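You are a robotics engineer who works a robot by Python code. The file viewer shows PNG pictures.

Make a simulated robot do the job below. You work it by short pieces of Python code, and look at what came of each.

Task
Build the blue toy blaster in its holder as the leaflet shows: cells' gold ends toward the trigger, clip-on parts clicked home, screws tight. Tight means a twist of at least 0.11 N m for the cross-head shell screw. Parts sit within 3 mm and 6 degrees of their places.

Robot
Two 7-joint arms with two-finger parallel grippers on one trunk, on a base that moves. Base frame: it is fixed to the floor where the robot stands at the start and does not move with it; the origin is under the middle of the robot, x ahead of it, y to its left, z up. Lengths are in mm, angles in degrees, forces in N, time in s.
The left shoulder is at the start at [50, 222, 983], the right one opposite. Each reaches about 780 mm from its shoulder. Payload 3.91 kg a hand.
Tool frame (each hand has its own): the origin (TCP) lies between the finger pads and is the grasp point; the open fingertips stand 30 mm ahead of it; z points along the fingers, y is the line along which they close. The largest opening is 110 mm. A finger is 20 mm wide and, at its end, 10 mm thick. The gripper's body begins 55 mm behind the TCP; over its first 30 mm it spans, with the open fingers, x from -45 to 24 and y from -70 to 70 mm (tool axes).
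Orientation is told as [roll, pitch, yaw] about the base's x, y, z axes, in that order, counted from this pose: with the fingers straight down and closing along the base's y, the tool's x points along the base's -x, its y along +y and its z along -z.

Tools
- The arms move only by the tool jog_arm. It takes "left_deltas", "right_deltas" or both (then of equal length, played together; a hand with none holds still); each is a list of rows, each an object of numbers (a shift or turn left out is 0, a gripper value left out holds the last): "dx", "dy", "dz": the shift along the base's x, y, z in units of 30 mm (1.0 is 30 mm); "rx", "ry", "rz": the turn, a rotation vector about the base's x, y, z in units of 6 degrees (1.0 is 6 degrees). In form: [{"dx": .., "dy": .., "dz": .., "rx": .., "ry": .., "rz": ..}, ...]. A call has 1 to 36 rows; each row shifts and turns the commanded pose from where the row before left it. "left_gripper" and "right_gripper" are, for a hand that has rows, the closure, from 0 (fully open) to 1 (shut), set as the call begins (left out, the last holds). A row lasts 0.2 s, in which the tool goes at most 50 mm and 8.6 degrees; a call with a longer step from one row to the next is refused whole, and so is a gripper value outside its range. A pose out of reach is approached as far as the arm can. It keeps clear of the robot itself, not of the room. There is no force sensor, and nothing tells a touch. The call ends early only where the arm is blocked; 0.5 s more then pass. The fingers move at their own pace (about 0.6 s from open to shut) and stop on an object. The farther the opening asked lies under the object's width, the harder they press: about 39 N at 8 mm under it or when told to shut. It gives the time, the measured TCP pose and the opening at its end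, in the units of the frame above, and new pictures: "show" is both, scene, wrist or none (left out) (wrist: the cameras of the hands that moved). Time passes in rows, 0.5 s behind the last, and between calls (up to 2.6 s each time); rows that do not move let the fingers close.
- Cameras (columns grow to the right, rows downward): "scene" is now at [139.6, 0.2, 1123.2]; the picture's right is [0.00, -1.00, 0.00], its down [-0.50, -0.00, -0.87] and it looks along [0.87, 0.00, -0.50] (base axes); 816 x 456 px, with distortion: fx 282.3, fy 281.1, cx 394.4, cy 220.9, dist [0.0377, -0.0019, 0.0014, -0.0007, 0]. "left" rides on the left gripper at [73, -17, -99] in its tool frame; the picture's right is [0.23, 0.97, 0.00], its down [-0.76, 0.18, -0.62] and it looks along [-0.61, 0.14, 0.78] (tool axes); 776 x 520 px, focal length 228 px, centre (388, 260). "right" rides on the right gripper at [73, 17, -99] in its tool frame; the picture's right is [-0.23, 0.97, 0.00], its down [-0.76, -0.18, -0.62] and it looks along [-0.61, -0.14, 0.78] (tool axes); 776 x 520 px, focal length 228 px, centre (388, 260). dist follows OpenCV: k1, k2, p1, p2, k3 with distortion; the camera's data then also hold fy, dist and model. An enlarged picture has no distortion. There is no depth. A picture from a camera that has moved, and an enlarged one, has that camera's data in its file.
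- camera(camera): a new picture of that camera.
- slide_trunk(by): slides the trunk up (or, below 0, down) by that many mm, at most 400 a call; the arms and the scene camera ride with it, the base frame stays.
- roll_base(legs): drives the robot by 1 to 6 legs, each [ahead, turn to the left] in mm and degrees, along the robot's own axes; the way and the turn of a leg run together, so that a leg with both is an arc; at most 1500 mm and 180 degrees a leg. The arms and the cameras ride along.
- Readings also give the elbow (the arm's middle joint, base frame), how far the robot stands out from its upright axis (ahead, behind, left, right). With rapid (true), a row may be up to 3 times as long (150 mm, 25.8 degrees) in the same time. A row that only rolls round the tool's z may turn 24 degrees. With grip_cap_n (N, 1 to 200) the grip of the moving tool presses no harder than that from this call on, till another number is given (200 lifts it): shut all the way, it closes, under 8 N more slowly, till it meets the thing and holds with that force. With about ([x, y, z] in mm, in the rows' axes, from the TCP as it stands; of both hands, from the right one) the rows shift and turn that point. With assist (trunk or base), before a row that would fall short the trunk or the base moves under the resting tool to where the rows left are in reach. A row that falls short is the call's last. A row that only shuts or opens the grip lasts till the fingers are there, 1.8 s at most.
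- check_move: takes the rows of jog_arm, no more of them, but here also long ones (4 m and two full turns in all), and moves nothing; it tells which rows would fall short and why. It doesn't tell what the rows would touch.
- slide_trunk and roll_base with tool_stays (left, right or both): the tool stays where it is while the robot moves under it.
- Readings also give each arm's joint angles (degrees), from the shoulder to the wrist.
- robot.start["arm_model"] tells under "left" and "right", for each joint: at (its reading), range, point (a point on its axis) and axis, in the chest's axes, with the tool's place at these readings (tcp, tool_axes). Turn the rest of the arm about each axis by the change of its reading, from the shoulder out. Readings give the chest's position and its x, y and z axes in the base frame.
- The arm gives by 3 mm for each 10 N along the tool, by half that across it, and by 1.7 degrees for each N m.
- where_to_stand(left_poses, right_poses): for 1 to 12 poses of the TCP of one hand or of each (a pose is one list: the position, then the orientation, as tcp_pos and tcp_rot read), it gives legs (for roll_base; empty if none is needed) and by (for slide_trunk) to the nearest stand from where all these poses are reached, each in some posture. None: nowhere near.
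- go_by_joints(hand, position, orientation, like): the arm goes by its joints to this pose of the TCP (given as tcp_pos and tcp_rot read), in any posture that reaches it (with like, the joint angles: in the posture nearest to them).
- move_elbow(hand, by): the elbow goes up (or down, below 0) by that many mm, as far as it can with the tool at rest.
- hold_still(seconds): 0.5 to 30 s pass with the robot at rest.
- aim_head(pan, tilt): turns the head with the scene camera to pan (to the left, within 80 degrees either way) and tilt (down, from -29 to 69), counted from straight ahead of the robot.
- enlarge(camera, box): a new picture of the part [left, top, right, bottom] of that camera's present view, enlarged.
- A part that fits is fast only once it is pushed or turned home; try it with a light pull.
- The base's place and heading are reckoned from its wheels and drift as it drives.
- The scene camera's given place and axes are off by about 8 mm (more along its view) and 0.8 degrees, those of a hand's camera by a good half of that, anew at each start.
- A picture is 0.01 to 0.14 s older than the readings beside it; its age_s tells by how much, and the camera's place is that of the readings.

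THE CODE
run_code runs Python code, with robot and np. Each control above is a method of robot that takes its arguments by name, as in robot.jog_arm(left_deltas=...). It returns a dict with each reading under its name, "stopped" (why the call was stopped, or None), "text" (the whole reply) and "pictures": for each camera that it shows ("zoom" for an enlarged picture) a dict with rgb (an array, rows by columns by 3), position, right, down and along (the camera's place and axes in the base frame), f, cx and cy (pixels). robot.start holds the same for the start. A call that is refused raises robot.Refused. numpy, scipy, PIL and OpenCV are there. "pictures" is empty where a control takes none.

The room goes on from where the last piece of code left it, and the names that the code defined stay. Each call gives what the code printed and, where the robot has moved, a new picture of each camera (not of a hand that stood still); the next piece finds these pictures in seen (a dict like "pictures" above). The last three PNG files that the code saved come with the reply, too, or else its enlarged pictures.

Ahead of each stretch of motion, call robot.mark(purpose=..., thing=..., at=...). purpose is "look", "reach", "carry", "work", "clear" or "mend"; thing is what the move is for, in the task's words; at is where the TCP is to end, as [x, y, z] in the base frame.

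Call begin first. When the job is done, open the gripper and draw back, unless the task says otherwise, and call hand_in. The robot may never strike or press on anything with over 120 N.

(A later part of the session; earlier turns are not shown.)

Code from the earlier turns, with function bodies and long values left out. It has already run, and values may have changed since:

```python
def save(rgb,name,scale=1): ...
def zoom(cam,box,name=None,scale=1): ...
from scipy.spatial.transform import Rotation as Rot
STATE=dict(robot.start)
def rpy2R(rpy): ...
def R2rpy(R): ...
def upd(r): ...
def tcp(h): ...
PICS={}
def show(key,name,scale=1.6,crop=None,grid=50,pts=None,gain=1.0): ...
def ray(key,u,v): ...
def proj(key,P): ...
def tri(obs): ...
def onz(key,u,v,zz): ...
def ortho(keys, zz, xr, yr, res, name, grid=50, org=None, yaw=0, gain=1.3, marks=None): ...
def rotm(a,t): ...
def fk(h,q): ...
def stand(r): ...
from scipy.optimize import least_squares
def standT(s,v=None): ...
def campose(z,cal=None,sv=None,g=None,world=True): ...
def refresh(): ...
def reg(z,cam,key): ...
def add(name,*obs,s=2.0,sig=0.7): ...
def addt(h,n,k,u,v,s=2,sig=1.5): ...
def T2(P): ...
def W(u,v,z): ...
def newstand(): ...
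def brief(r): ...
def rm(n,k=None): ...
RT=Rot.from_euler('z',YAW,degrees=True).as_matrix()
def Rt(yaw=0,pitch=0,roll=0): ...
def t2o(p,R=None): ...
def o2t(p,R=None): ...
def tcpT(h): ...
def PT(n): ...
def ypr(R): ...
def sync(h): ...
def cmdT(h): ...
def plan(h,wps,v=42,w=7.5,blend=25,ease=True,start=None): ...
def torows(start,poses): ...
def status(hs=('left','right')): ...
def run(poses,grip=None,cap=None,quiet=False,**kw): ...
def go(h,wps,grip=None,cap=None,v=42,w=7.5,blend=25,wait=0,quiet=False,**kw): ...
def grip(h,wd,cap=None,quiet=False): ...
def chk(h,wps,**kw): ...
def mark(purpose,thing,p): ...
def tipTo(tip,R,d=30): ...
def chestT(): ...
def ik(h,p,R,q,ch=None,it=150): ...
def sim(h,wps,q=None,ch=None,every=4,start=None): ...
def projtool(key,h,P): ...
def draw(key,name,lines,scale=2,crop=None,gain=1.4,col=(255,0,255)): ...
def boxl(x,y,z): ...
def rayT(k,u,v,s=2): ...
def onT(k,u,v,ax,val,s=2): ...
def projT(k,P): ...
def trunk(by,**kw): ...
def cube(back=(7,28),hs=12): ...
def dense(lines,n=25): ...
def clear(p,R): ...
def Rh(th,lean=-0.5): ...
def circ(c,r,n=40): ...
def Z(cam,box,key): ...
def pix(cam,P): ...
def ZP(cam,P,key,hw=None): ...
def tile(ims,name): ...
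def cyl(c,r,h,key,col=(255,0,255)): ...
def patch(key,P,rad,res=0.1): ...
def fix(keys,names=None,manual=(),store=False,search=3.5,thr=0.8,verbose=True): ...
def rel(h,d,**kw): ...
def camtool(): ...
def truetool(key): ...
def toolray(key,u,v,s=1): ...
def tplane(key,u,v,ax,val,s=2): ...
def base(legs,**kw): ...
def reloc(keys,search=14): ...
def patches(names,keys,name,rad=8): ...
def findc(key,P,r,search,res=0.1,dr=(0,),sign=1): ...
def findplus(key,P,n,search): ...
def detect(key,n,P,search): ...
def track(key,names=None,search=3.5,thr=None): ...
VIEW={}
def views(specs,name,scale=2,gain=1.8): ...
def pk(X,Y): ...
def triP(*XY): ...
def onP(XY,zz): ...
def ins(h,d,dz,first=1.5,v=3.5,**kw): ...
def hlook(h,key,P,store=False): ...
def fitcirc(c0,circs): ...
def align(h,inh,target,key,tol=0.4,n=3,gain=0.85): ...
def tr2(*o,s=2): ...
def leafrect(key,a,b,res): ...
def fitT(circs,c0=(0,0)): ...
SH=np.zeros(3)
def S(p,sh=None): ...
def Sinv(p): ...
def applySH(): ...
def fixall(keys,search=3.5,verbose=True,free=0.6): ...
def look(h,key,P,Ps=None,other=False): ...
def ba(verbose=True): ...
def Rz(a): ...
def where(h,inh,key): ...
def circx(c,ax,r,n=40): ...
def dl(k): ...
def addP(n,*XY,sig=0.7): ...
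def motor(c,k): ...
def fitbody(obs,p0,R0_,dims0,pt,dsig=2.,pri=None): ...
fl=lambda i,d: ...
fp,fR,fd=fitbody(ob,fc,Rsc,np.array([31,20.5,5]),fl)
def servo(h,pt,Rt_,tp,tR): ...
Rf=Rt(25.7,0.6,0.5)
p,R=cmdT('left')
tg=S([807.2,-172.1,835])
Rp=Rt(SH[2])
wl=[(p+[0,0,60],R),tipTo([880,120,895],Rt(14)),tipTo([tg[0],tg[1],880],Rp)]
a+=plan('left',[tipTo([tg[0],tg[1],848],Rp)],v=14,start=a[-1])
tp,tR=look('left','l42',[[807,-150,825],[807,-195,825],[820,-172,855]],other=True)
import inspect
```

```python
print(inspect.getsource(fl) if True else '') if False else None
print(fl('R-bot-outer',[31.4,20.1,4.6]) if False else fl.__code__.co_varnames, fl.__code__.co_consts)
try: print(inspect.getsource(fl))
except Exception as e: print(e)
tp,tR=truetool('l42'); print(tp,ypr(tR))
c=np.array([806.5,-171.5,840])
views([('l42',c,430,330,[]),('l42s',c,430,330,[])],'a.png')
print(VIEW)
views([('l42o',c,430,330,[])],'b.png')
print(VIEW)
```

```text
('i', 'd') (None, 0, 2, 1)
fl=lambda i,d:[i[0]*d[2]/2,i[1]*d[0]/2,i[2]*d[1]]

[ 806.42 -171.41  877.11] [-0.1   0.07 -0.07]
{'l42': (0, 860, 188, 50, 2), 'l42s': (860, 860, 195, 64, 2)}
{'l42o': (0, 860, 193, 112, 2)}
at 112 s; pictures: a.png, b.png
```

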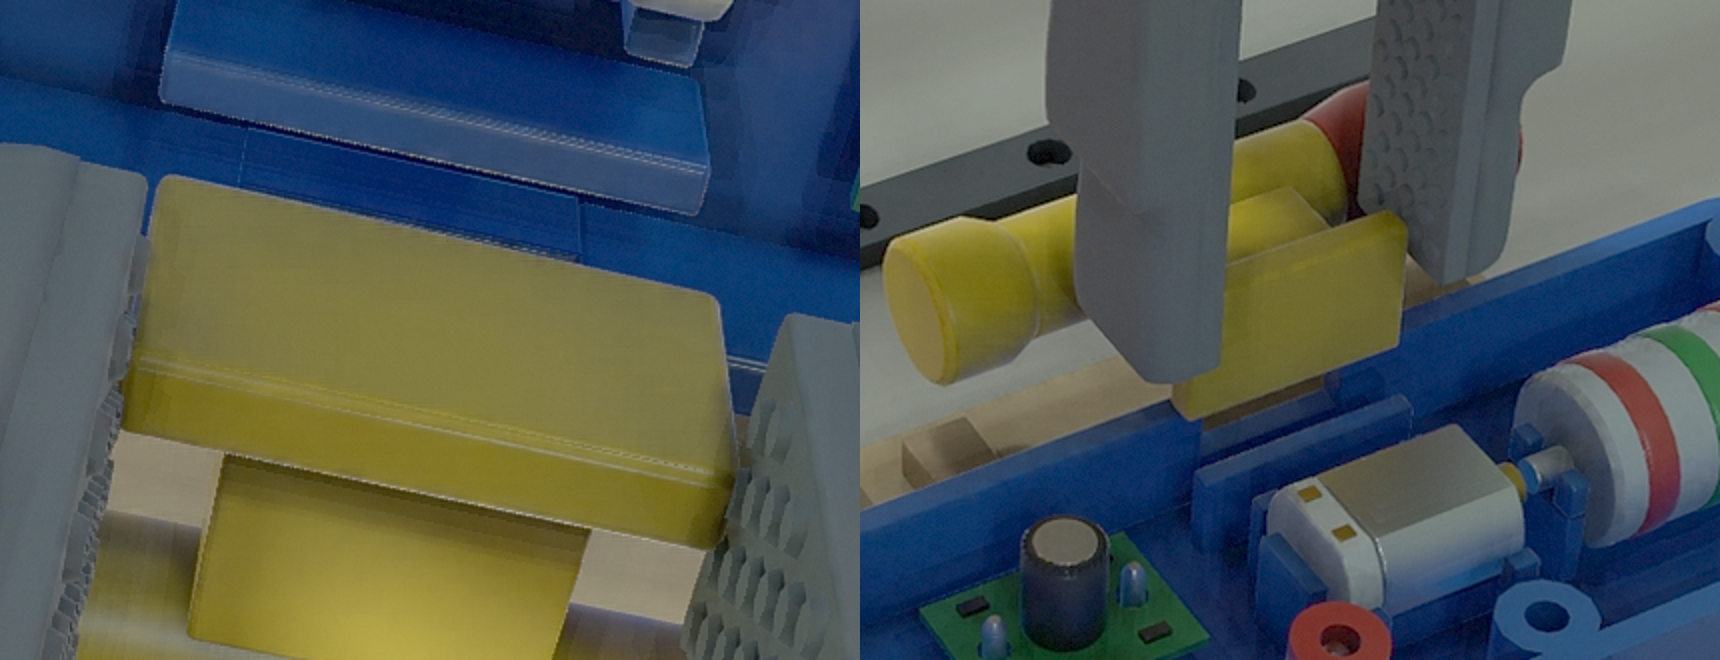

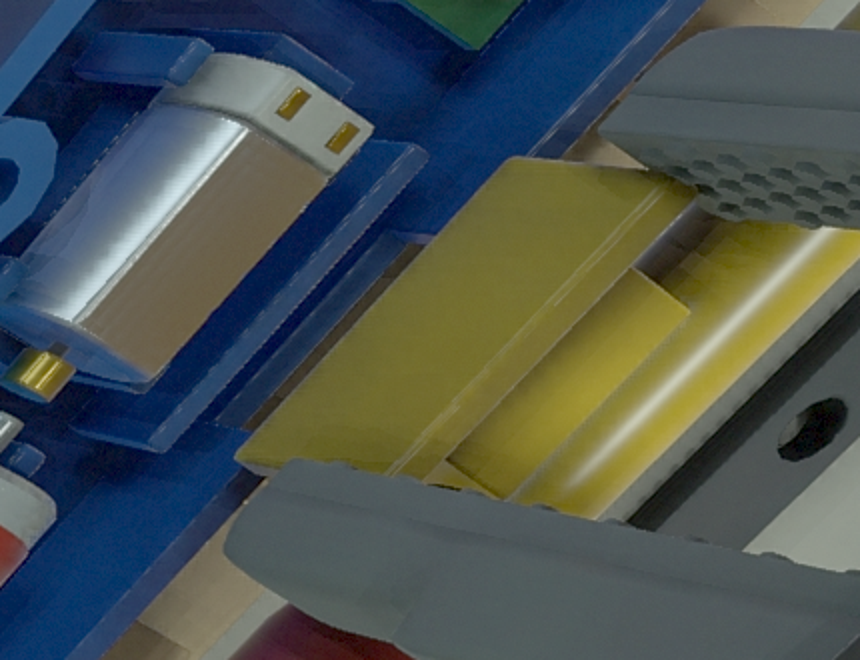

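```python
VB=dict(VIEW)
VA={'l42': (0, 860, 188, 50, 2), 'l42s': (860, 860, 195, 64, 2)}
def pkv(V,X,Y):
    for k,(x,w,x0,y0,s) in V.items():
        if x<=X<x+w: return (k,x0+(X-x)/s,y0+Y/s)
obs=[pkv(VA,160,170)+((-1,-1,-1),),pkv(VA,718,292)+((-1,1,-1),),pkv(VA,738,478)+((-1,1,0),),pkv(VA,716,552)+((1,1,0),),pkv(VA,132,358)+((-1,-1,0),),
     pkv(VA,1410,226)+((-1,-1,0),),pkv(VA,1401,346)+((-1,-1,-1),),pkv(VA,1188,423)+((-1,1,-1),),pkv(VB,510,155)+((-1,1,-1),),pkv(VB,236,459)+((-1,-1,-1),)]
pf,Rf,df=fitbody(obs,np.array([806.5,-171.5,853]),np.eye(3),np.array([31.4,20.1,4.6]),fl,dsig=0.5)
print('bottom centre',pf+Rf@[0,0,-df[1]],'target',S([807.2,-172.1,815]))
L=[]
for s in (-1,1):
    for t in (-1,1):
        L.append(np.array([pf+Rf@fl((s,t,0),df),pf+Rf@fl((s,t,-1),df)]))
for zz in (0,-1): L.append(np.array([pf+Rf@fl((s,t,zz),df) for s,t in [(-1,-1),(-1,1),(1,1),(1,-1),(-1,-1)]]))
for vv in (-161.5,-182.7): L.append(np.array([S(p) for p in [[810.7,vv,819.5],[810.7,vv,828.4],[814.3,vv,828.4]]]))
L.append(np.array([S(p) for p in [[810.7,-161.5,819.5],[810.7,-182.7,819.5]]]))
L.append(np.array([S(p) for p in [[803.7,-156,824.6],[803.7,-188,824.6]]]))
views([('l42',c,430,330,L),('l42s',c,430,330,L)],'a.png')
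views([('l42o',c,430,330,L)],'b.png')
```

```text
p [ 806.88 -171.15  852.32] ypr [  0.41 178.63   0.46] dims [31.47 19.36  4.54] res [ 0.9  1.1  0.2  0.2  1.1  0.6  0.4  0.2 -1.  -0.5  0.  -0.1 -0.4 -0.6  1.1 -0.3 -0.9  0.5 -1.4 -0.9]
bottom centre [ 806.42 -171.31  832.96] target [ 806.78 -171.88  815.  ]
Traceback (most recent call last):
  File "code89", line 18, in <module>
    views([('l42',c,430,330,L),('l42s',c,430,330,L)],'a.png')
    ~~~~~^^^^^^^^^^^^^^^^^^^^^^^^^^^^^^^^^^^^^^^^^^^^^^^^^^^^
  File "code52", line 9, in views
    im=draw(key,None,lines,scale,crop=(x0,y0,x0+w,y0+h),gain=gain); VIEW[key]=(x,im.width,x0,y0,scale); x+=im.width; ims.append(im)
  File "code25", line 13, in draw
    L=(np.atleast_2d(L)-crop[:2])*scale-0.5
       ~~~~~~~~~~~~~~~~^~~~~~~~~
ValueError: operands could not be broadcast together with shapes (2,3) (2,)
at 112 s; pictures: none, as the robot has not moved
```

```python
def PL(k,L): return [np.array([projT(k,p) for p in l]) for l in L]
def vw(keys,c,w,h,L,name,scale=2,gain=1.8): views([(k,c,w,h,PL(k,L)) for k in keys],name,scale,gain)
vw(['l42','l42s'],c,430,330,L,'a.png')
vw(['l42o'],c,430,330,L,'b.png')
```

```text
at 112 s; pictures: a.png, b.png
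```

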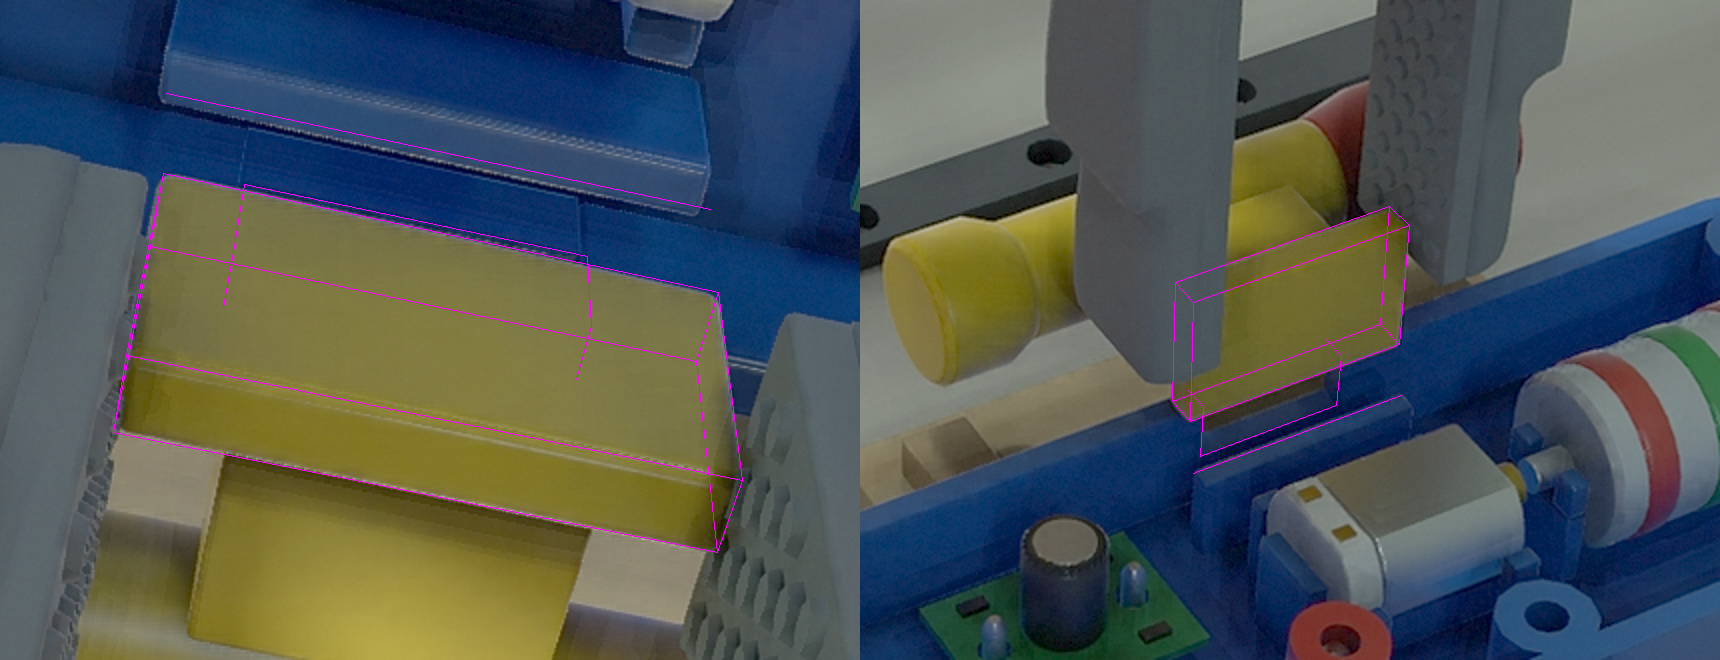

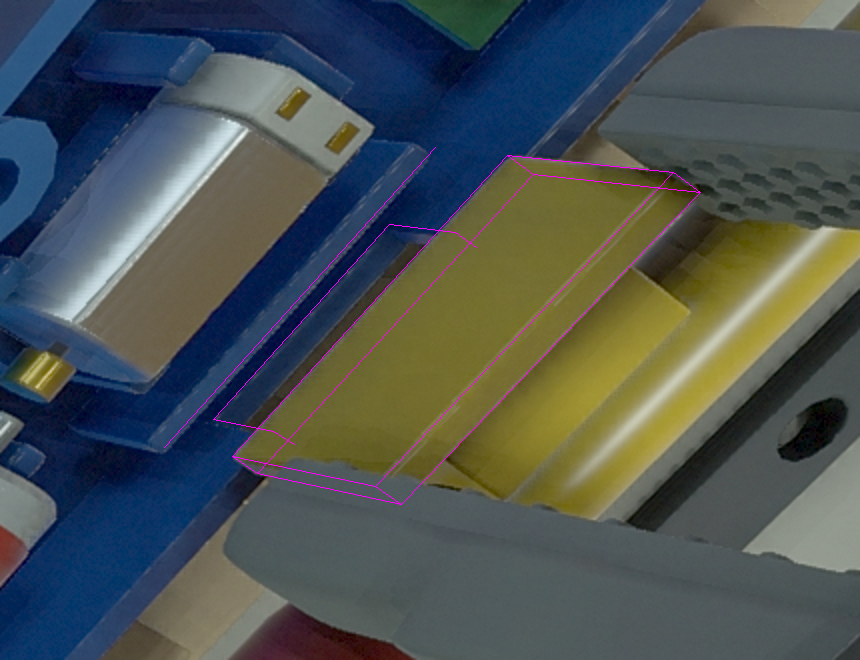

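```python
mark('carry','scope',[806.7,-172.2,859.5])
r=ins('left',[0.2,-0.8],-19.3,first=3.0,v=3.5)
c=np.array([806.5,-171.5,828])
tp,tR=look('left','l43',c,c,True)
vw(['l43','l43s'],c,430,330,[],'a.png'); VA=dict(VIEW)
vw(['l43o'],c,430,330,[],'b.png'); VB=dict(VIEW)
```

```text
left t 113.8 tcp [ 807.2 -172.7  860.6] ypr [-0.2  0.2  0.1] err [-0.4  0.1  1.9] [ 0.1 -0.2 -0.1] w 31.0 
   q [94.0, 21.3, -86.8, 91.1, -86.3, 94.7, -70.7] elb [ 882.  107. 1024.] chest z 1005.7
shell [0.   0.31 0.14]
  l43w {'bossRear': 0.05, 'bossMid': 0.05, 'bossFront': 0.15, 'strip1': 0.15, 'strip3': 0.13, 'strip7': 0.05, 'strip8': 0.2, 'ohole2': 0.1, 'plusL': 0.05, 'plusR': 0.06}
  l43sw {'bossRear': 0.15, 'bossMid': 0.02, 'bossFront': 0.06, 'topH1': 0.12, 'topH2': 0.09, 'strip7': 0.07, 'strip8': 0.07, 'ohole': 0.16, 'ohole2': 0.01, 'plusL': 0.05, 'plusR': 0.04}
  l43ow {'bossRear': 0.05, 'bossMid': 0.11, 'bossFront': 0.16, 'strip1': 0.15, 'strip2': 0.08, 'strip7': 0.08, 'plusR': 0.15}
true tool [ 807.45 -171.82  860.16] [-0.08  0.1   0.01]
at 114 s; pictures: scene, left, a.png, b.png
```

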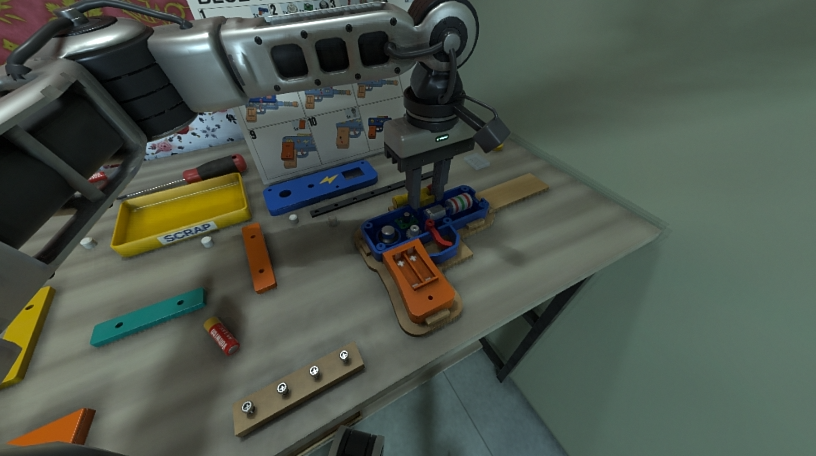

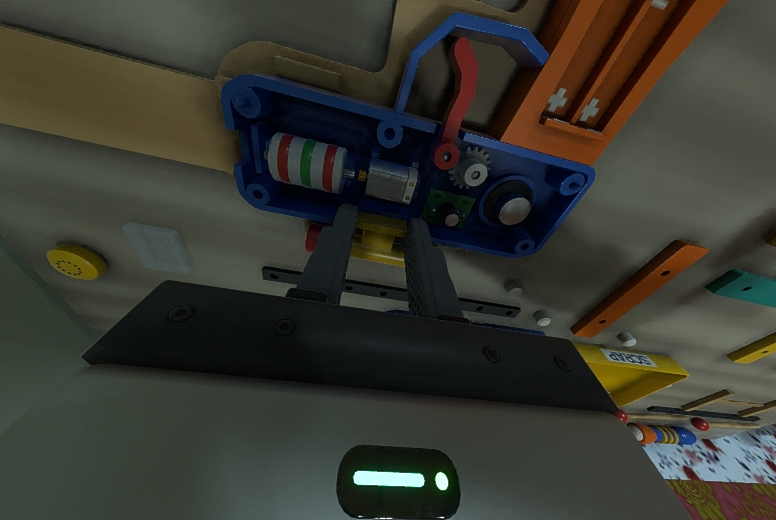

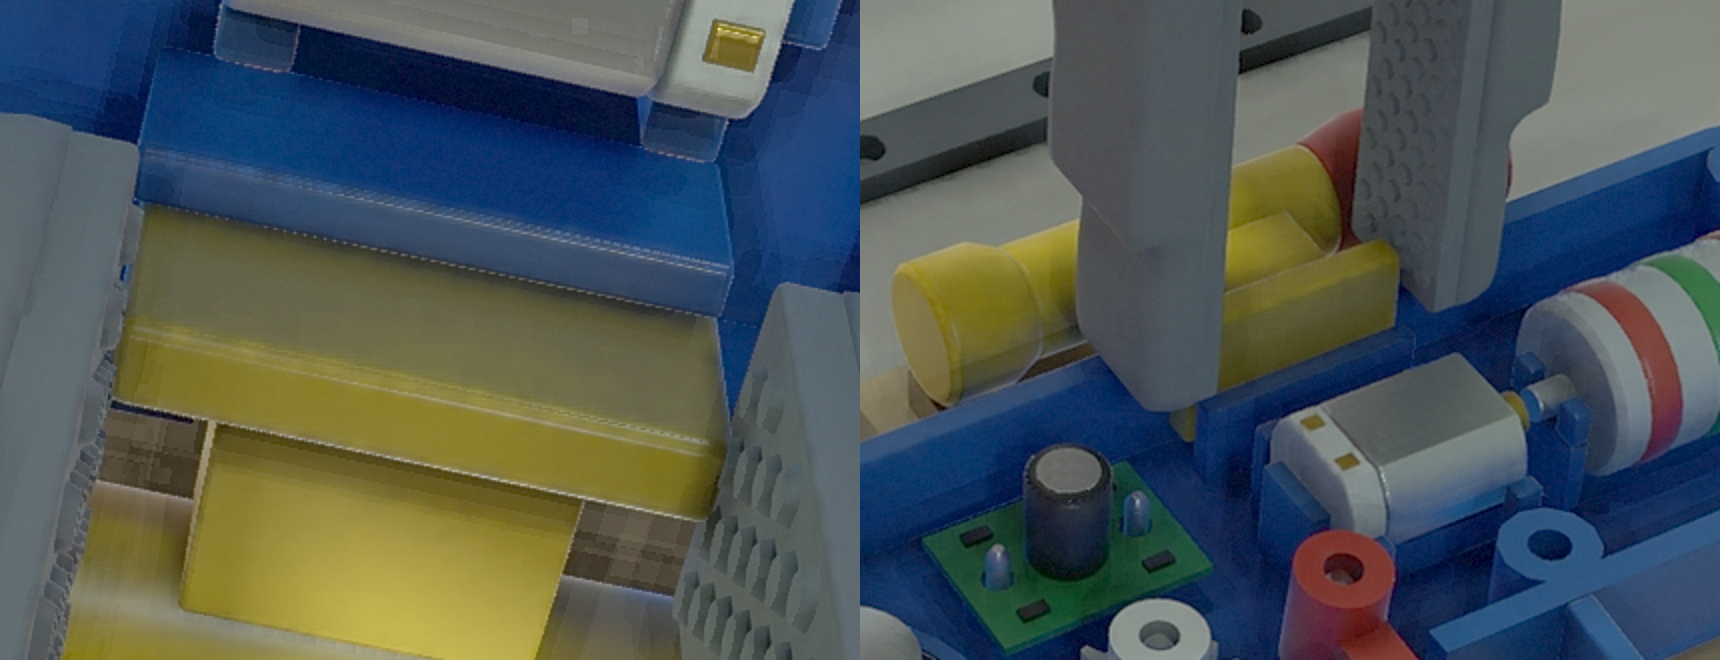

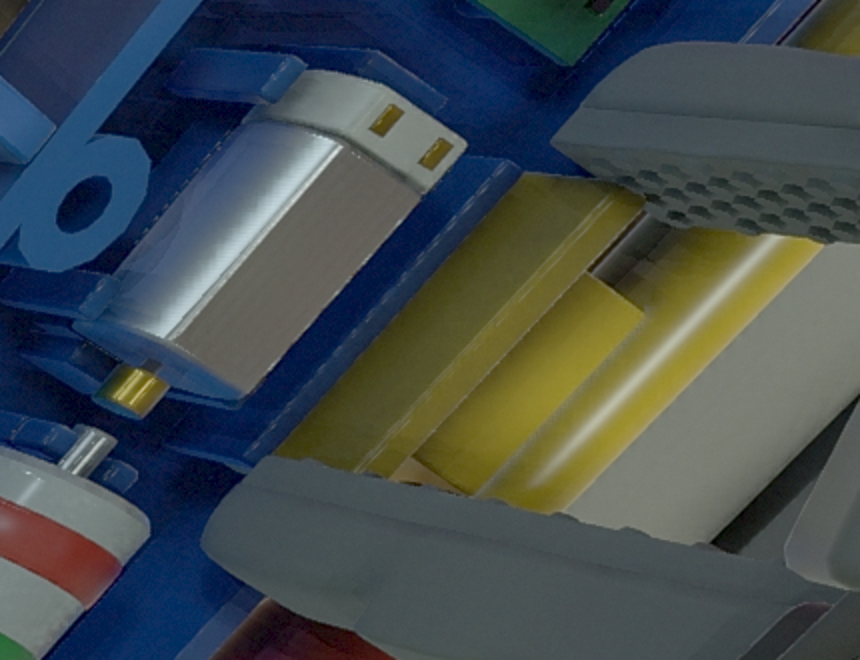

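```python
obs=[pkv(VA,732,452)+((-1,1,0),),pkv(VA,706,524)+((1,1,0),),pkv(VA,128,332)+((-1,-1,0),),pkv(VA,1400,258)+((-1,-1,0),),pkv(VA,1381,237)+((1,-1,0),),pkv(VA,1186,444)+((-1,1,-1),)]
pf,Rf,df=fitbody(obs,np.array([807.5,-171.5,835]),np.eye(3),df,fl,dsig=0.2)
def best(P,n=6):
    out=[]
    for k,z in PICS.items():
        try:
            uv=projT(k,P); H,W=z['rgb'].shape[:2]; d=RT@np.asarray(P,float)-z['p']
            if 20<uv[0]<W-20 and 20<uv[1]<H-20 and d@z['R'][:,2]>0: out.append((round(z['f']/np.linalg.norm(d),2),k,z['cam']))
        except Exception as e: pass
    return sorted(out)[::-1][:n]
print(best([1160,480,815],14))
```

```text
p [ 808.65 -171.25  834.32] ypr [   1.84 -179.72    2.68] dims [31.46 19.35  4.51] res [ 0.1  0.1 -0.  -0.  -0.2 -1.  -0.6 -0.6 -0.2 -0.3 -0.1  0.1]
[(np.float64(1.2), 'l1c', 'left'), (np.float64(1.13), 's1c', 'scene'), (np.float64(0.91), 'sB', 'scene'), (np.float64(0.91), 'sA', 'scene'), (np.float64(0.33), 'sl', 'scene'), (np.float64(0.29), '_fullleft', 'left'), (np.float64(0.27), 'rfull', 'right'), (np.float64(0.26), 'sw', 'scene')]
at 114 s; pictures: none, as the robot has not moved
```

```python
cb=np.array([1160,475,815])
vw(['l1c','s1c'],cb,260,160,[],'a.png',scale=3.3); VA=dict(VIEW)
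vw(['sB','sA'],cb,260,160,[],'b.png',scale=3.3); VB=dict(VIEW)
for k in ['l1c','s1c','sB','sA']: print(k,RT.T@PICS[k]['p'],PICS[k]['stand'])
ZP('right',cb,'rb1'); 
print(PICS['rb1']['f'])
vw(['rb1'],cb,400,260,[],'c.png',scale=3)
```

```text
l1c [ 732.1   210.14 1305.87] 1
s1c [ 550.73   70.72 1166.73] 1
sB [ 128.24   41.22 1120.69] 0
sA [ 128.24   41.22 1120.69] 0
1369.6
at 114 s; pictures: a.png, b.png, c.png
```

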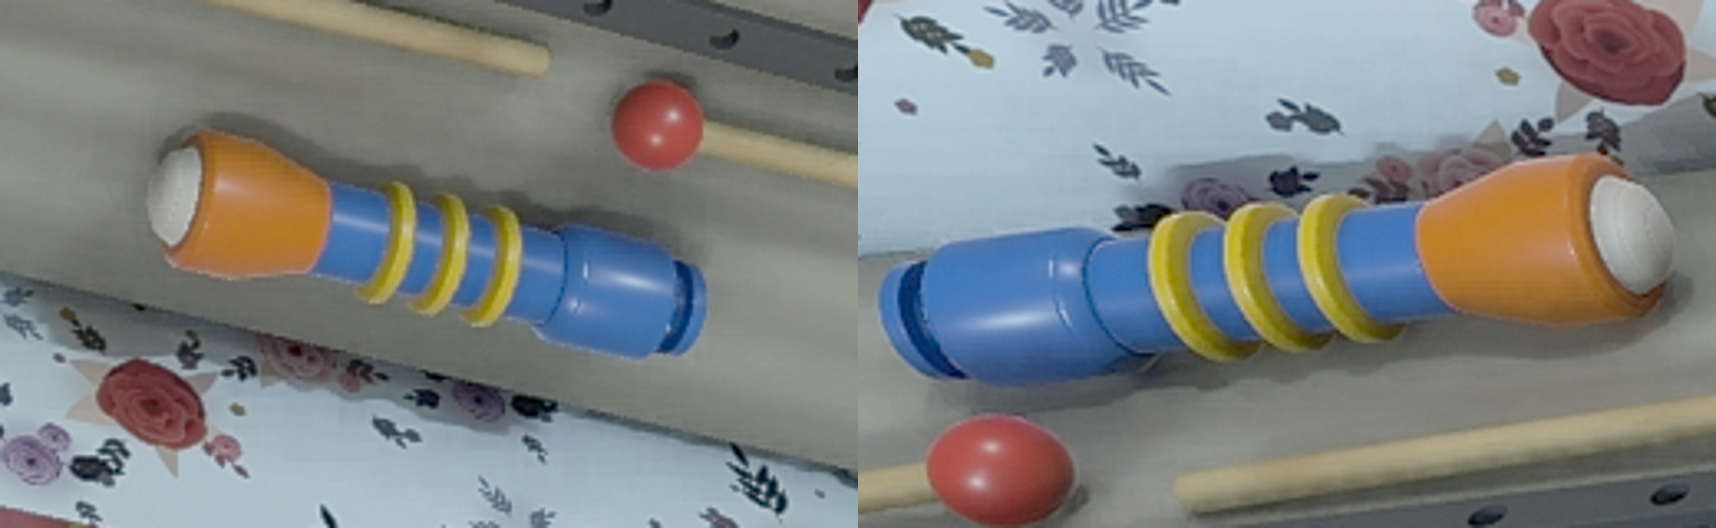

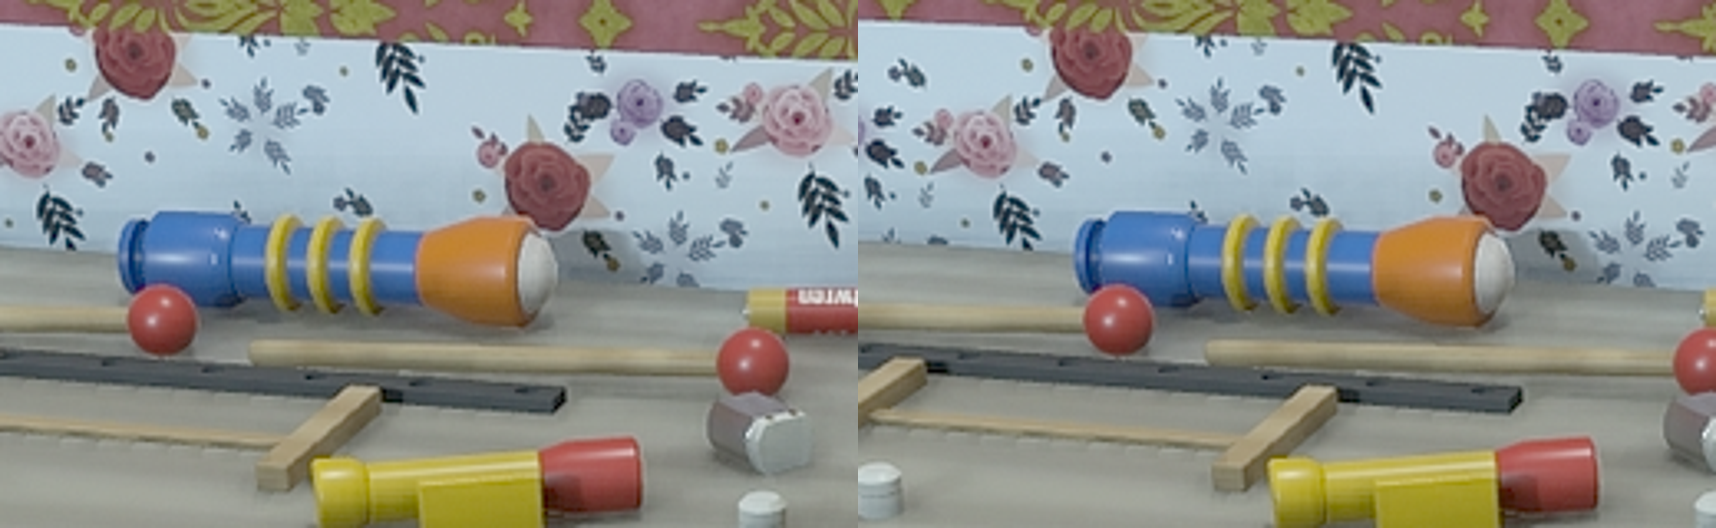

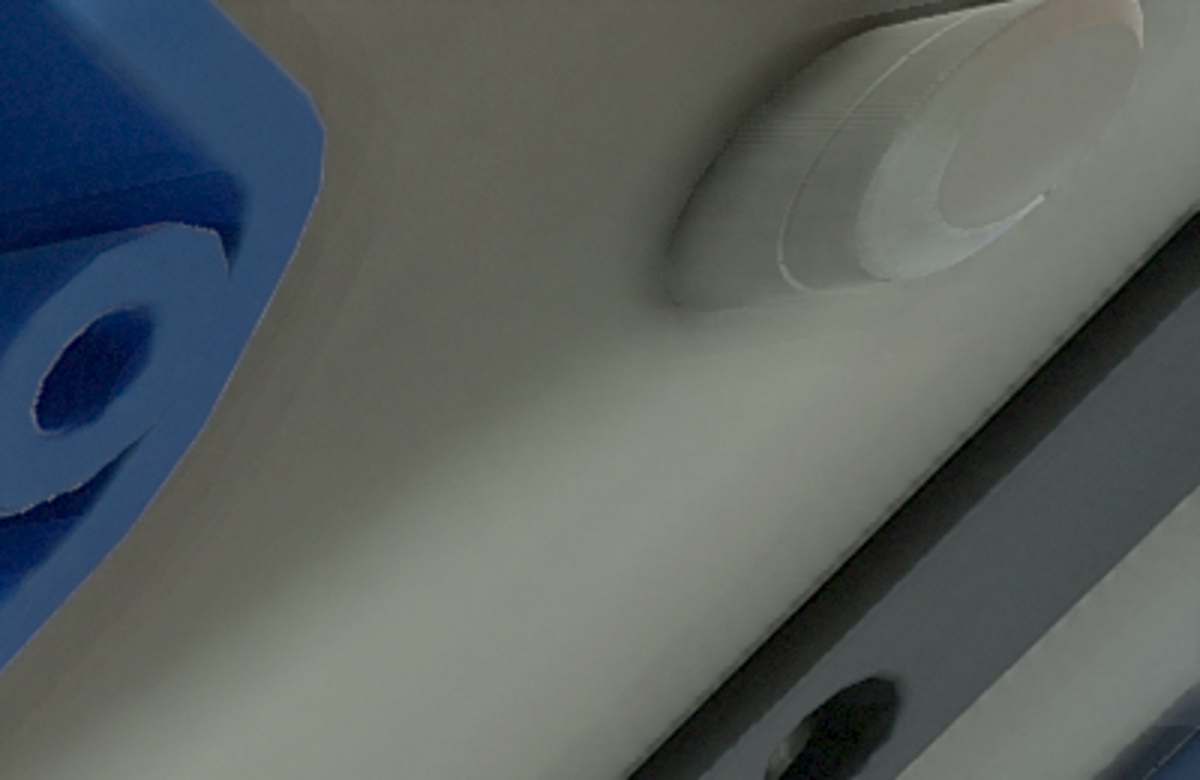

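```python
def Ry(a): return Rot.from_euler('y',a,degrees=True).as_matrix()
def Rx(a): return Rot.from_euler('x',a,degrees=True).as_matrix()
# silhouette pairs -> axis points
def mid(V,a,b): return pkv(V,(a[0]+b[0])/2,(a[1]+b[1])/2)
def tr(*o):
    X,e=tri(list(o)); return RT.T@X,np.round(e,1)
print('muzzle rim',tr(mid(VA,(205,130),(180,268)),mid(VA,(1590,154),(1625,322)),mid(VB,(515,216),(515,326))))
print('base rear',tr(mid(VA,(672,240),(648,357)),mid(VA,(945,240),(985,385)),mid(VB,(155,211),(155,305))))
print('flange',tr(mid(VA,(692,263),(675,355)),mid(VA,(905,262),(940,379)),mid(VB,(130,221),(130,294))))
print('ring3',tr(mid(VA,(503,207),(480,326)),mid(VA,(1185,211),(1228,361)),mid(VB,(286,214),(286,312))))
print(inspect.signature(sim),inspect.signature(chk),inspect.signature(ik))
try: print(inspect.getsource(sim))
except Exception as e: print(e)
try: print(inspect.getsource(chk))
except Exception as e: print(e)
```

```text
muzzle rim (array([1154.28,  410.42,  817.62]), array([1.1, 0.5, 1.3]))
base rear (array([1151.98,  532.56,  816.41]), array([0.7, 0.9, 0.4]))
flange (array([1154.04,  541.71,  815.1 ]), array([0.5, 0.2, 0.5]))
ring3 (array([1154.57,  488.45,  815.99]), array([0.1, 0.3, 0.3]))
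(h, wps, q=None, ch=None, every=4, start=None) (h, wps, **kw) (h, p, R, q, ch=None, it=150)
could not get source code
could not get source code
at 114 s; pictures: none, as the robot has not moved
```

```python
RB=Ry(-15)@Rt(90)
A=np.array([1154,517,816.3]); zb=RB[:,2]; print(zb)
pg=A-zb*24   # axis at tool z=24
p0,R0c=cmdT('left')
wps=[(p0+[0,0,45],R0c),(np.array([880,20,935]),Ry(-3)@Rt(25)),(pg-zb*85+[0,-60,10],RB),(pg-zb*60,RB),(pg,RB)]
print(pg)
sim('left',wps)
print(chk('left',wps))
```

```text
[ 0.26  0.   -0.97]
[1147.79  517.    839.48]
0 [ 808. -173.  883.] [ 96.  21. -85.  90. -84.  97. -71.] e0.0 elb [ 883.  104. 1037.]
4 [856. -43. 925.] [101.  46. -82. 110. -79. 103. -59.] e0.0 elb [ 902.  233. 1050.]
8 [925. 100. 934.] [103.  75. -80. 117. -82. 106. -61.] e0.0 elb [ 860.  373. 1031.]
12 [1004.  241.  933.] [103.  94. -80. 106. -91. 105. -72.] e0.0 elb [ 797.  445. 1009.]
16 [1083.  381.  932.] [ 104.   97.  -79.   79. -100.  101.  -82.] e0.0 elb [ 784.  456. 1005.]
20 [1134.  513.  892.] [ 102.   89.  -80.   38. -104.   89. -103.] e0.0 elb [ 815.  429. 1014.]
22 [1148.  517.  839.] [  93.   85.  -87.   30.  -91.   79. -107.] e0.0 elb [ 829.  416. 1009.]
every row is in reach
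{'stopped': None, 'text': 'every row is in reach', 'every row is in reach': '', 'pictures': {}}
at 114 s; pictures: scene
```

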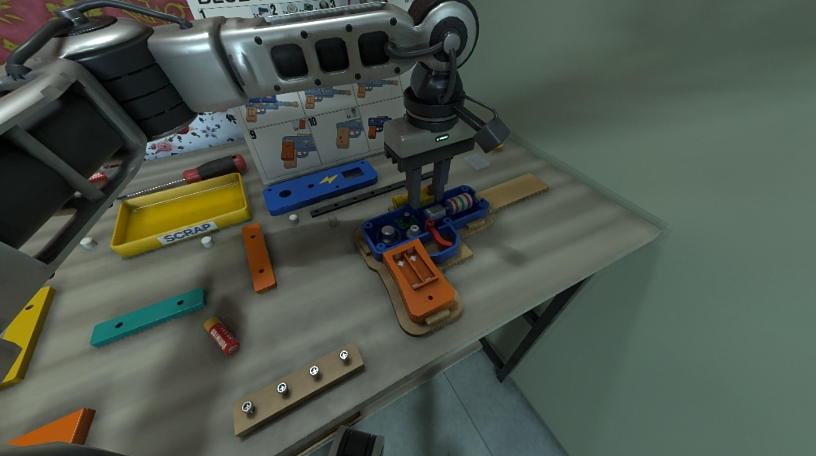

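```python
mark('clear','scope',[807,-172,900])
p0,R0c=cmdT('left')
grip('left',36.5,quiet=True)
hov=pg-zb*48
wps=[(p0+[0,0,50],R0c),(np.array([880,20,935]),Ry(-3)@Rt(25)),(pg-zb*85+[0,-60,10],RB),(hov,RB)]
ps=plan('left',wps,v=42,w=7.5,blend=22)
print(len(ps))
run({'left':ps[:2]},quiet=True) if False else None
mark('reach','barrel',hov)
r=run({'left':ps})
cb=np.array([1154,500,816])
Z('left',[170,20,590,310],'l44w'); ZP('left',[1154,520,816],'l44')
print(truetool('l44'))
vw(['l44w'],None,776,520,[],'a.png',scale=2)
vw(['l44'],None,776,520,[],'b.png',scale=2)
```

```text
21
left t 119.1 tcp [1134.5  518.6  884.6] ypr [89.7 14.9 -0.2] err [-0.9  1.6 -1.2] [-0.1  0.1 -0.3] w 36.8 
   q [91.9, 87.5, -69.0, 34.7, -105.0, 88.6, -105.3] elb [ 820.  426. 1010.] chest z 1003.6
(array([1135.98,  518.24,  885.22]), array([[-0.  , -0.97,  0.26],
       [-1.  ,  0.  , -0.  ],
       [ 0.  , -0.26, -0.97]]))
at 119 s; pictures: scene, left, a.png, b.png
```

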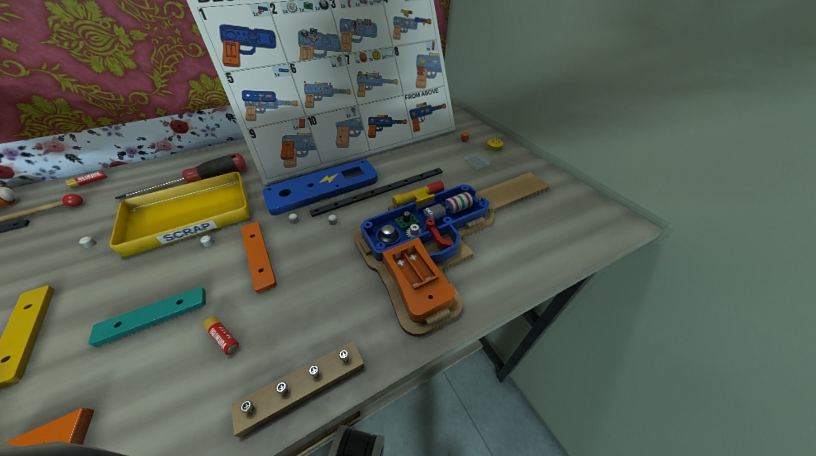

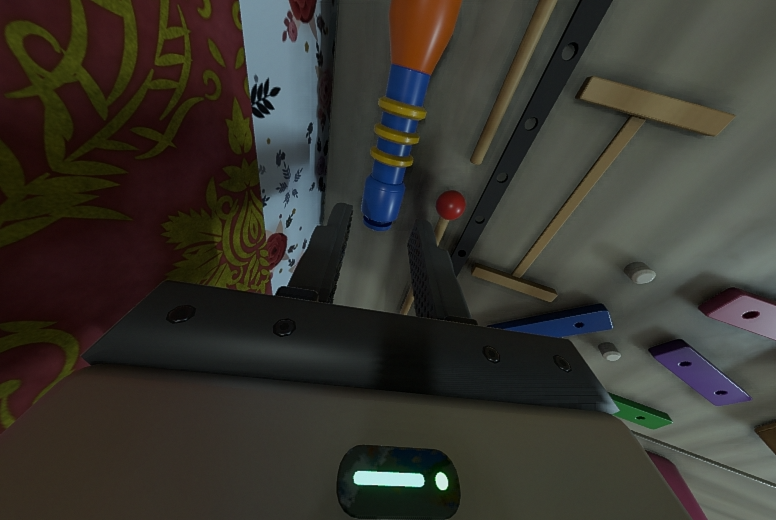

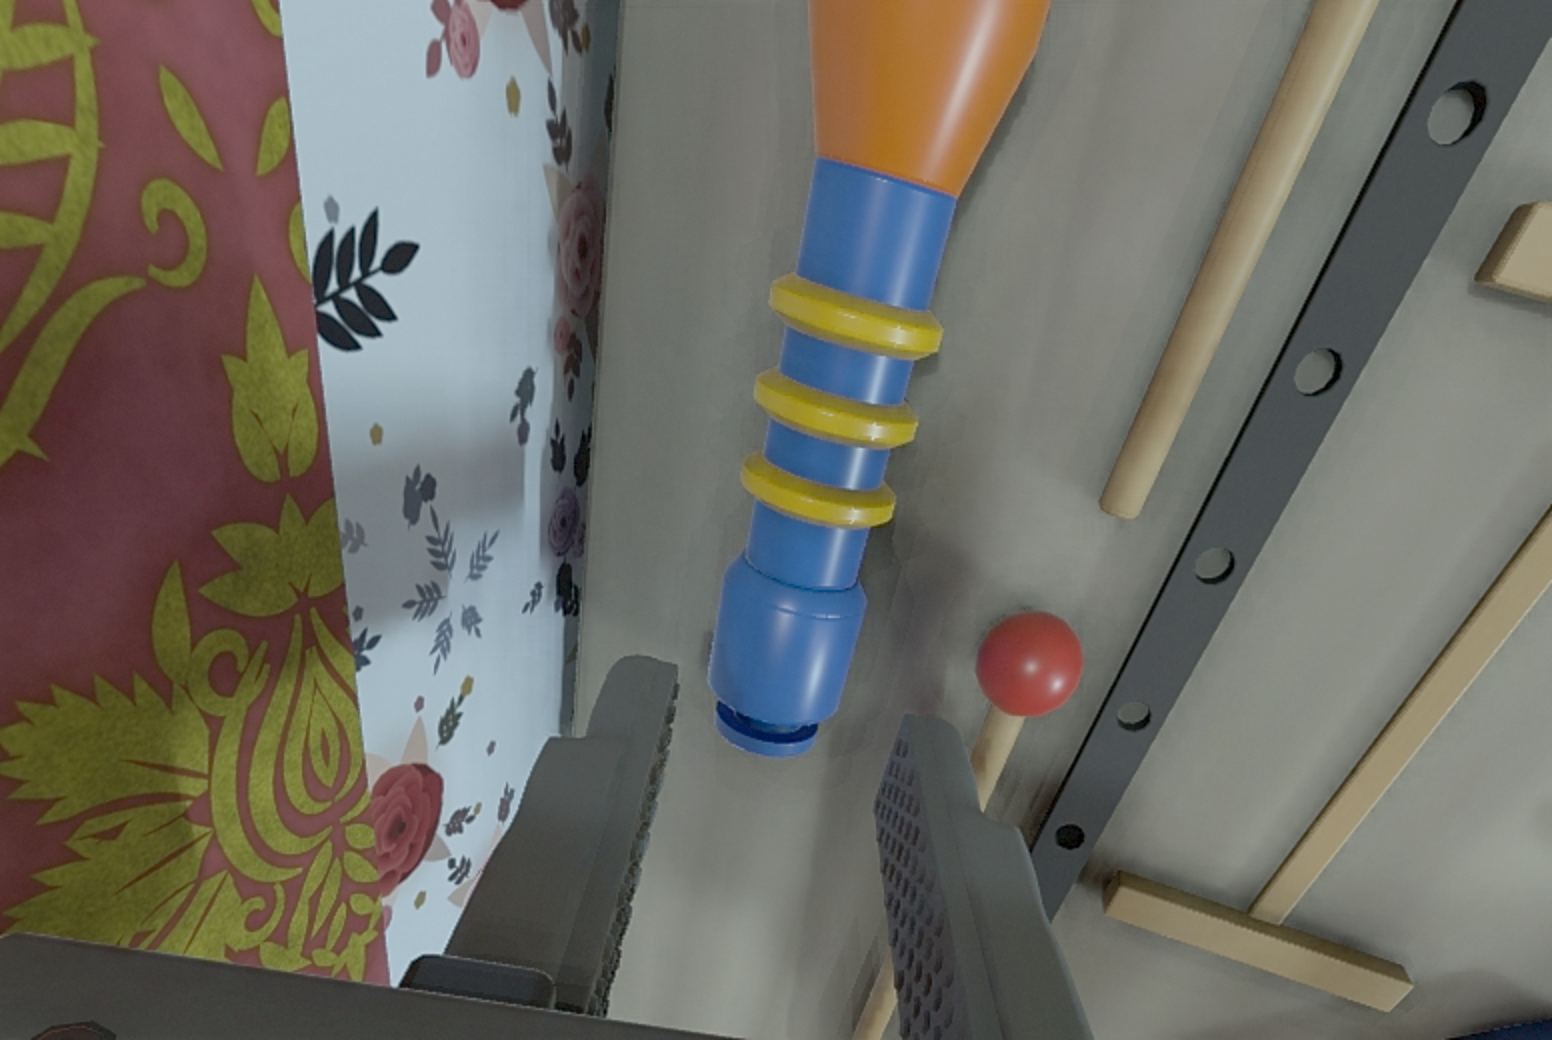

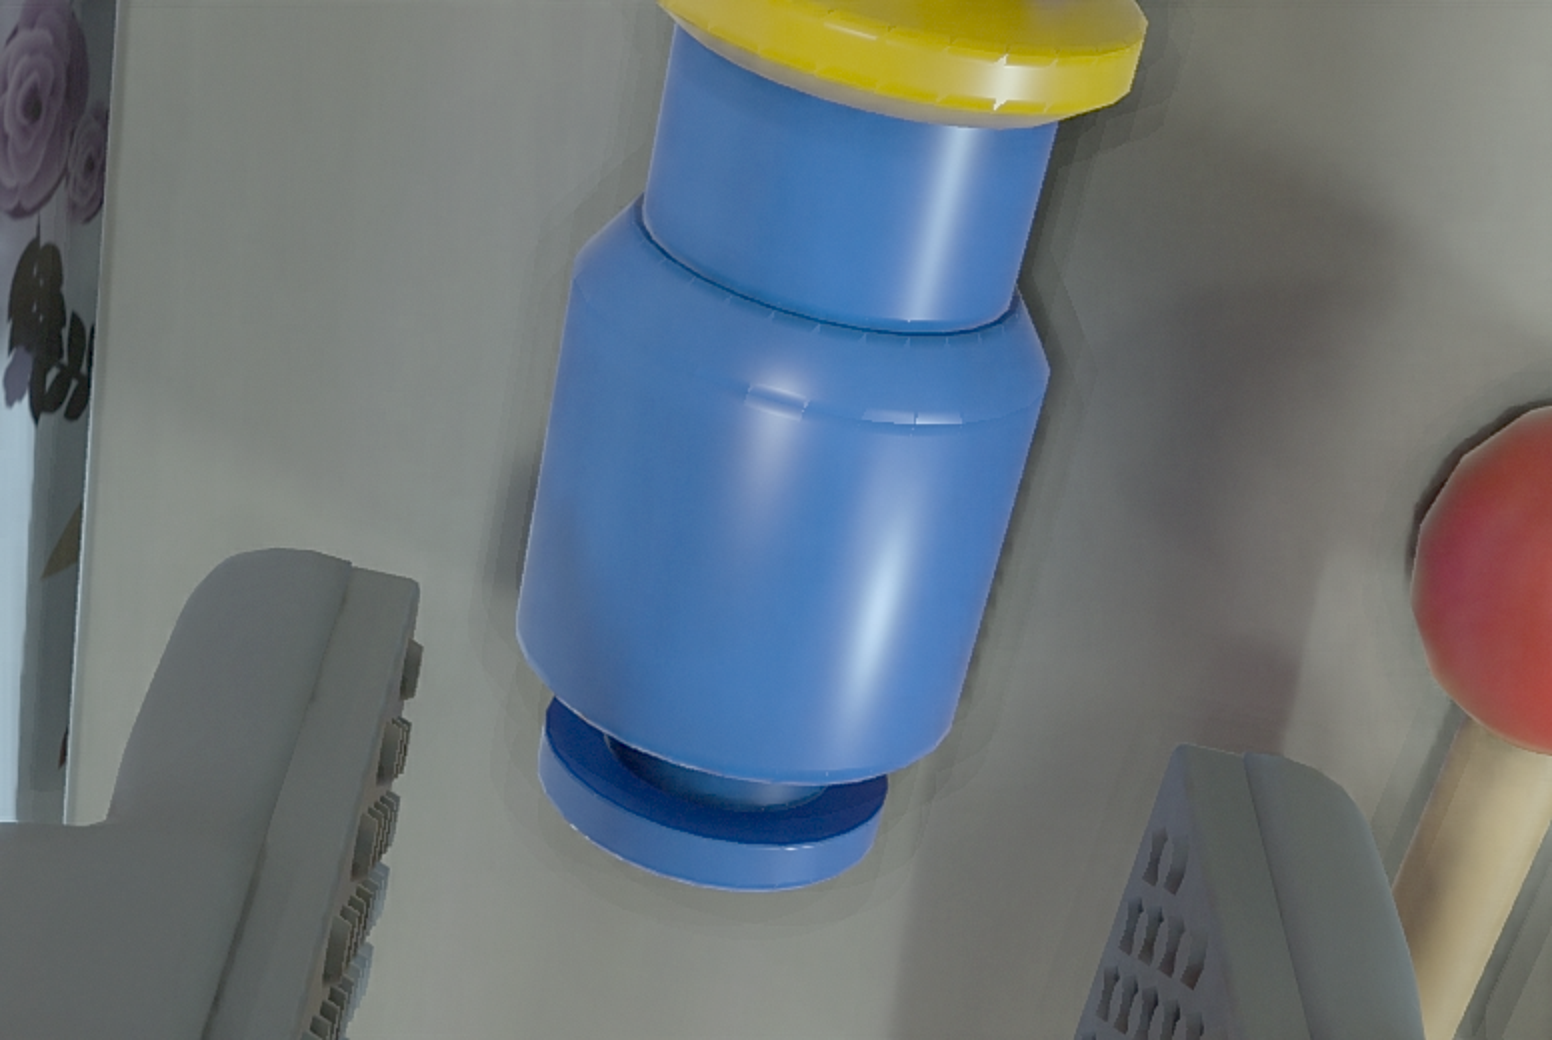

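```python
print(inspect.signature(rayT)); print(rayT('l44',100,100))
def ray(k,u,v):
    z=PICS[k]; d=z['R']@np.array([(u-z['cx'])/z['f'],(v-z['cy'])/z['f'],1.]); return RT.T@z['p'],RT.T@(d/np.linalg.norm(d))
def dline(k,u,v,a,ax):
    o,d=ray(k,u,v); n=np.cross(d,ax); return abs((o-a)@n)/np.linalg.norm(n)
def dcirc(k,u,v,c,ax,r):
    P=circx(c,ax,r,360) if False else None
    e1=np.cross(ax,[0,0,1.]) if abs(ax[2])<.9 else np.cross(ax,[1,0,0.]); e1/=np.linalg.norm(e1); e2=np.cross(ax,e1); t=np.linspace(0,2*np.pi,721)
    P=c+r*(np.cos(t)[:,None]*e1+np.sin(t)[:,None]*e2); o,d=ray(k,u,v); Q=P-o; Q=Q-(Q@d)[:,None]*d; return np.sqrt((Q**2).sum(1).min()+1e-4)
h2=lambda k,L:[(k,x/2,y/2) for x,y in L]
sb=h2('l44',[(572,285),(545,455),(518,625),(1048,385),(1000,555),(950,728)])
st=h2('l44',[(672,35),(645,200),(1056,125),(1018,285)])+h2('l44w',[(815,170),(954,205),(799,265),(930,305)])
cF1=h2('l44',[(548,730),(600,790),(700,832),(790,845),(860,825),(887,785)])  # flange front face edge
cF2=h2('l44',[(545,785),(600,845),(700,883),(780,890),(850,865)])  # flange rear edge
cB=h2('l44',[(525,665),(600,727),(700,768),(800,783),(900,768),(940,745)])  # base rear edge
cN=h2('l44',[(612,750),(680,790),(760,807),(820,797)])  # neck at flange
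cC=h2('l44',[(590,300),(680,368),(780,402),(920,420),(1020,405)])  # base front edge
def unp(x):
    a=np.array([x[0],520,x[1]]); ax=np.array([x[2],1,x[3]]); ax/=np.linalg.norm(ax); return a,ax
def res(x):
    a,ax=unp(x); o=[dline(*p,a,ax)-x[4] for p in sb]+[dline(*p,a,ax)-x[5] for p in st]
    o+=[dcirc(*p,a+ax*x[6],ax,x[7]) for p in cF1]+[dcirc(*p,a+ax*x[8],ax,x[7]) for p in cF2]+[dcirc(*p,a+ax*x[9],ax,x[4]-0.3) for p in cB]+[dcirc(*p,a+ax*x[6],ax,x[10]) for p in cN]+[dcirc(*p,a+ax*x[11],ax,x[4]) for p in cC]
    return np.r_[np.array(o)/0.15,(x[1]-800.3-x[4])/0.3,(x[3]+0.015)/0.01]
s=least_squares(res,[1154,816,0,-0.015,15.5,11.5,20,12,24,14,8,-12],loss='soft_l1',diff_step=None,x_scale=[1,1,.01,.01]+[1]*8)
print(np.round(s.x,3)); print(np.round(s.fun,1))
print('ball',onT('l44w',1029/2,664/2,2,811,1))
print('wall foot',onT('l44w',600/2,330/2,2,800.3,1))
```

```text
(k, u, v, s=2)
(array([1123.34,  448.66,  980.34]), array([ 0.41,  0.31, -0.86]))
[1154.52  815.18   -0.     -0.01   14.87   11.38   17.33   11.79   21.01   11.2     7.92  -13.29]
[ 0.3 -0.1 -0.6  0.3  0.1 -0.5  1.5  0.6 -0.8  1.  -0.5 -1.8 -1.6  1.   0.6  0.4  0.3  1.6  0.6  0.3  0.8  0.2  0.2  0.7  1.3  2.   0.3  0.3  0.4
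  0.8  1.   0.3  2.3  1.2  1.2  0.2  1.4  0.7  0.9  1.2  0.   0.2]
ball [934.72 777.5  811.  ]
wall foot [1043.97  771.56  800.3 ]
at 119 s; pictures: none, as the robot has not moved
```

```python
import types,dis
mine={'VB','VA','pkv','obs','pf','Rf','df','L','c','PL','vw','best','cb','Ry','Rx','mid','tr','RB','A','zb','pg','p0','R0c','wps','hov','ps','r','ray','dline','dcirc','h2','sb','st','cF1','cF2','cB','cN','cC','unp','res','s','f','n','k','t','zz','vv','tp','tR'}
def gl(co):
    g={i.argval for i in dis.get_instructions(co) if i.opname=='LOAD_GLOBAL'}
    for x in co.co_consts:
        if isinstance(x,types.CodeType): g|=gl(x)
    return g
for n_,f_ in list(globals().items()):
    if isinstance(f_,types.FunctionType) and f_.__code__.co_filename.startswith('code'):
        u_=gl(f_.__code__)&mine
        if u_: print(n_,f_.__code__.co_filename,u_)
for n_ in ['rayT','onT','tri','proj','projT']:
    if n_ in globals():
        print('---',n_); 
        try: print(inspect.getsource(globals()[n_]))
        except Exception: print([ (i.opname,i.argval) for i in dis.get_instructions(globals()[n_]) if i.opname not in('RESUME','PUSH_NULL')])
```

```text
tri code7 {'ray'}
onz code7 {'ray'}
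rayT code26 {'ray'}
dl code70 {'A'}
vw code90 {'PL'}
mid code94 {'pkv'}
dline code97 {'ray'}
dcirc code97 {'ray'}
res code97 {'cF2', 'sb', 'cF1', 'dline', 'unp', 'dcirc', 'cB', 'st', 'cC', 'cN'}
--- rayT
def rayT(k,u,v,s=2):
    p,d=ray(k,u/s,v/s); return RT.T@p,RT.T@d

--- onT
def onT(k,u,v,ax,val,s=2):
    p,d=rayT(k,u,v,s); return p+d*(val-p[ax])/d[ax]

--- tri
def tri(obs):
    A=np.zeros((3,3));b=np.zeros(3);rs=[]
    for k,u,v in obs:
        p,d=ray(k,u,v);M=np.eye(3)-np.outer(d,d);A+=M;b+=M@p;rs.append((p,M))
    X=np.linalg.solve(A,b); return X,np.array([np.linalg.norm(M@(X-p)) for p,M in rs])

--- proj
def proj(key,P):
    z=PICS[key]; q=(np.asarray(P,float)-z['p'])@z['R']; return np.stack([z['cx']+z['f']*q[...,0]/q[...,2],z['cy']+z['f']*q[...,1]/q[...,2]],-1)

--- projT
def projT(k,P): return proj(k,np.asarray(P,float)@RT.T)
at 119 s; pictures: none, as the robot has not moved
```

```python
def ray(k,u,v):
    z=PICS[k]; d=z['R']@np.array([(u-z['cx'])/z['f'],(v-z['cy'])/z['f'],1.]); return z['p'],d/np.linalg.norm(d)
def dline(k,u,v,a,ax):
    o,d=rayT(k,u,v,1); n=np.cross(d,ax); return abs((o-a)@n)/np.linalg.norm(n)
def dcirc(k,u,v,c,ax,r):
    e1=np.cross(ax,[0,0,1.]) if abs(ax[2])<.9 else np.cross(ax,[1,0,0.]); e1/=np.linalg.norm(e1); e2=np.cross(ax,e1); t=np.linspace(0,2*np.pi,1441)
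    P=c+r*(np.cos(t)[:,None]*e1+np.sin(t)[:,None]*e2); o,d=rayT(k,u,v,1); Q=P-o; Q=Q-(Q@d)[:,None]*d; return np.sqrt((Q**2).sum(1).min()+1e-4)
print(rayT('l44',100,100))
print('ball',onT('l44w',1029/2,664/2,2,811,1), onT('l44w',977/2,660/2,2,811,1))
print('wall foot',onT('l44w',600/2,330/2,2,800.3,1))
BX=s.x.copy(); a_,ax_=unp(BX); print(a_,ax_)
print(tr(mid(VA,(503,207),(480,326)),mid(VA,(1185,211),(1228,361)),mid(VB,(286,214),(286,312))))
```

```text
(array([1123.34,  448.66,  980.34]), array([ 0.41,  0.31, -0.86]))
ball [1104.1   509.09  811.  ] [1114.42  511.69  811.  ]
wall foot [1208.09  475.07  800.3 ]
[1154.52  520.    815.18] [-0.    1.   -0.01]
(array([1154.57,  488.45,  815.99]), array([0.1, 0.3, 0.3]))
at 119 s; pictures: none, as the robot has not moved
```

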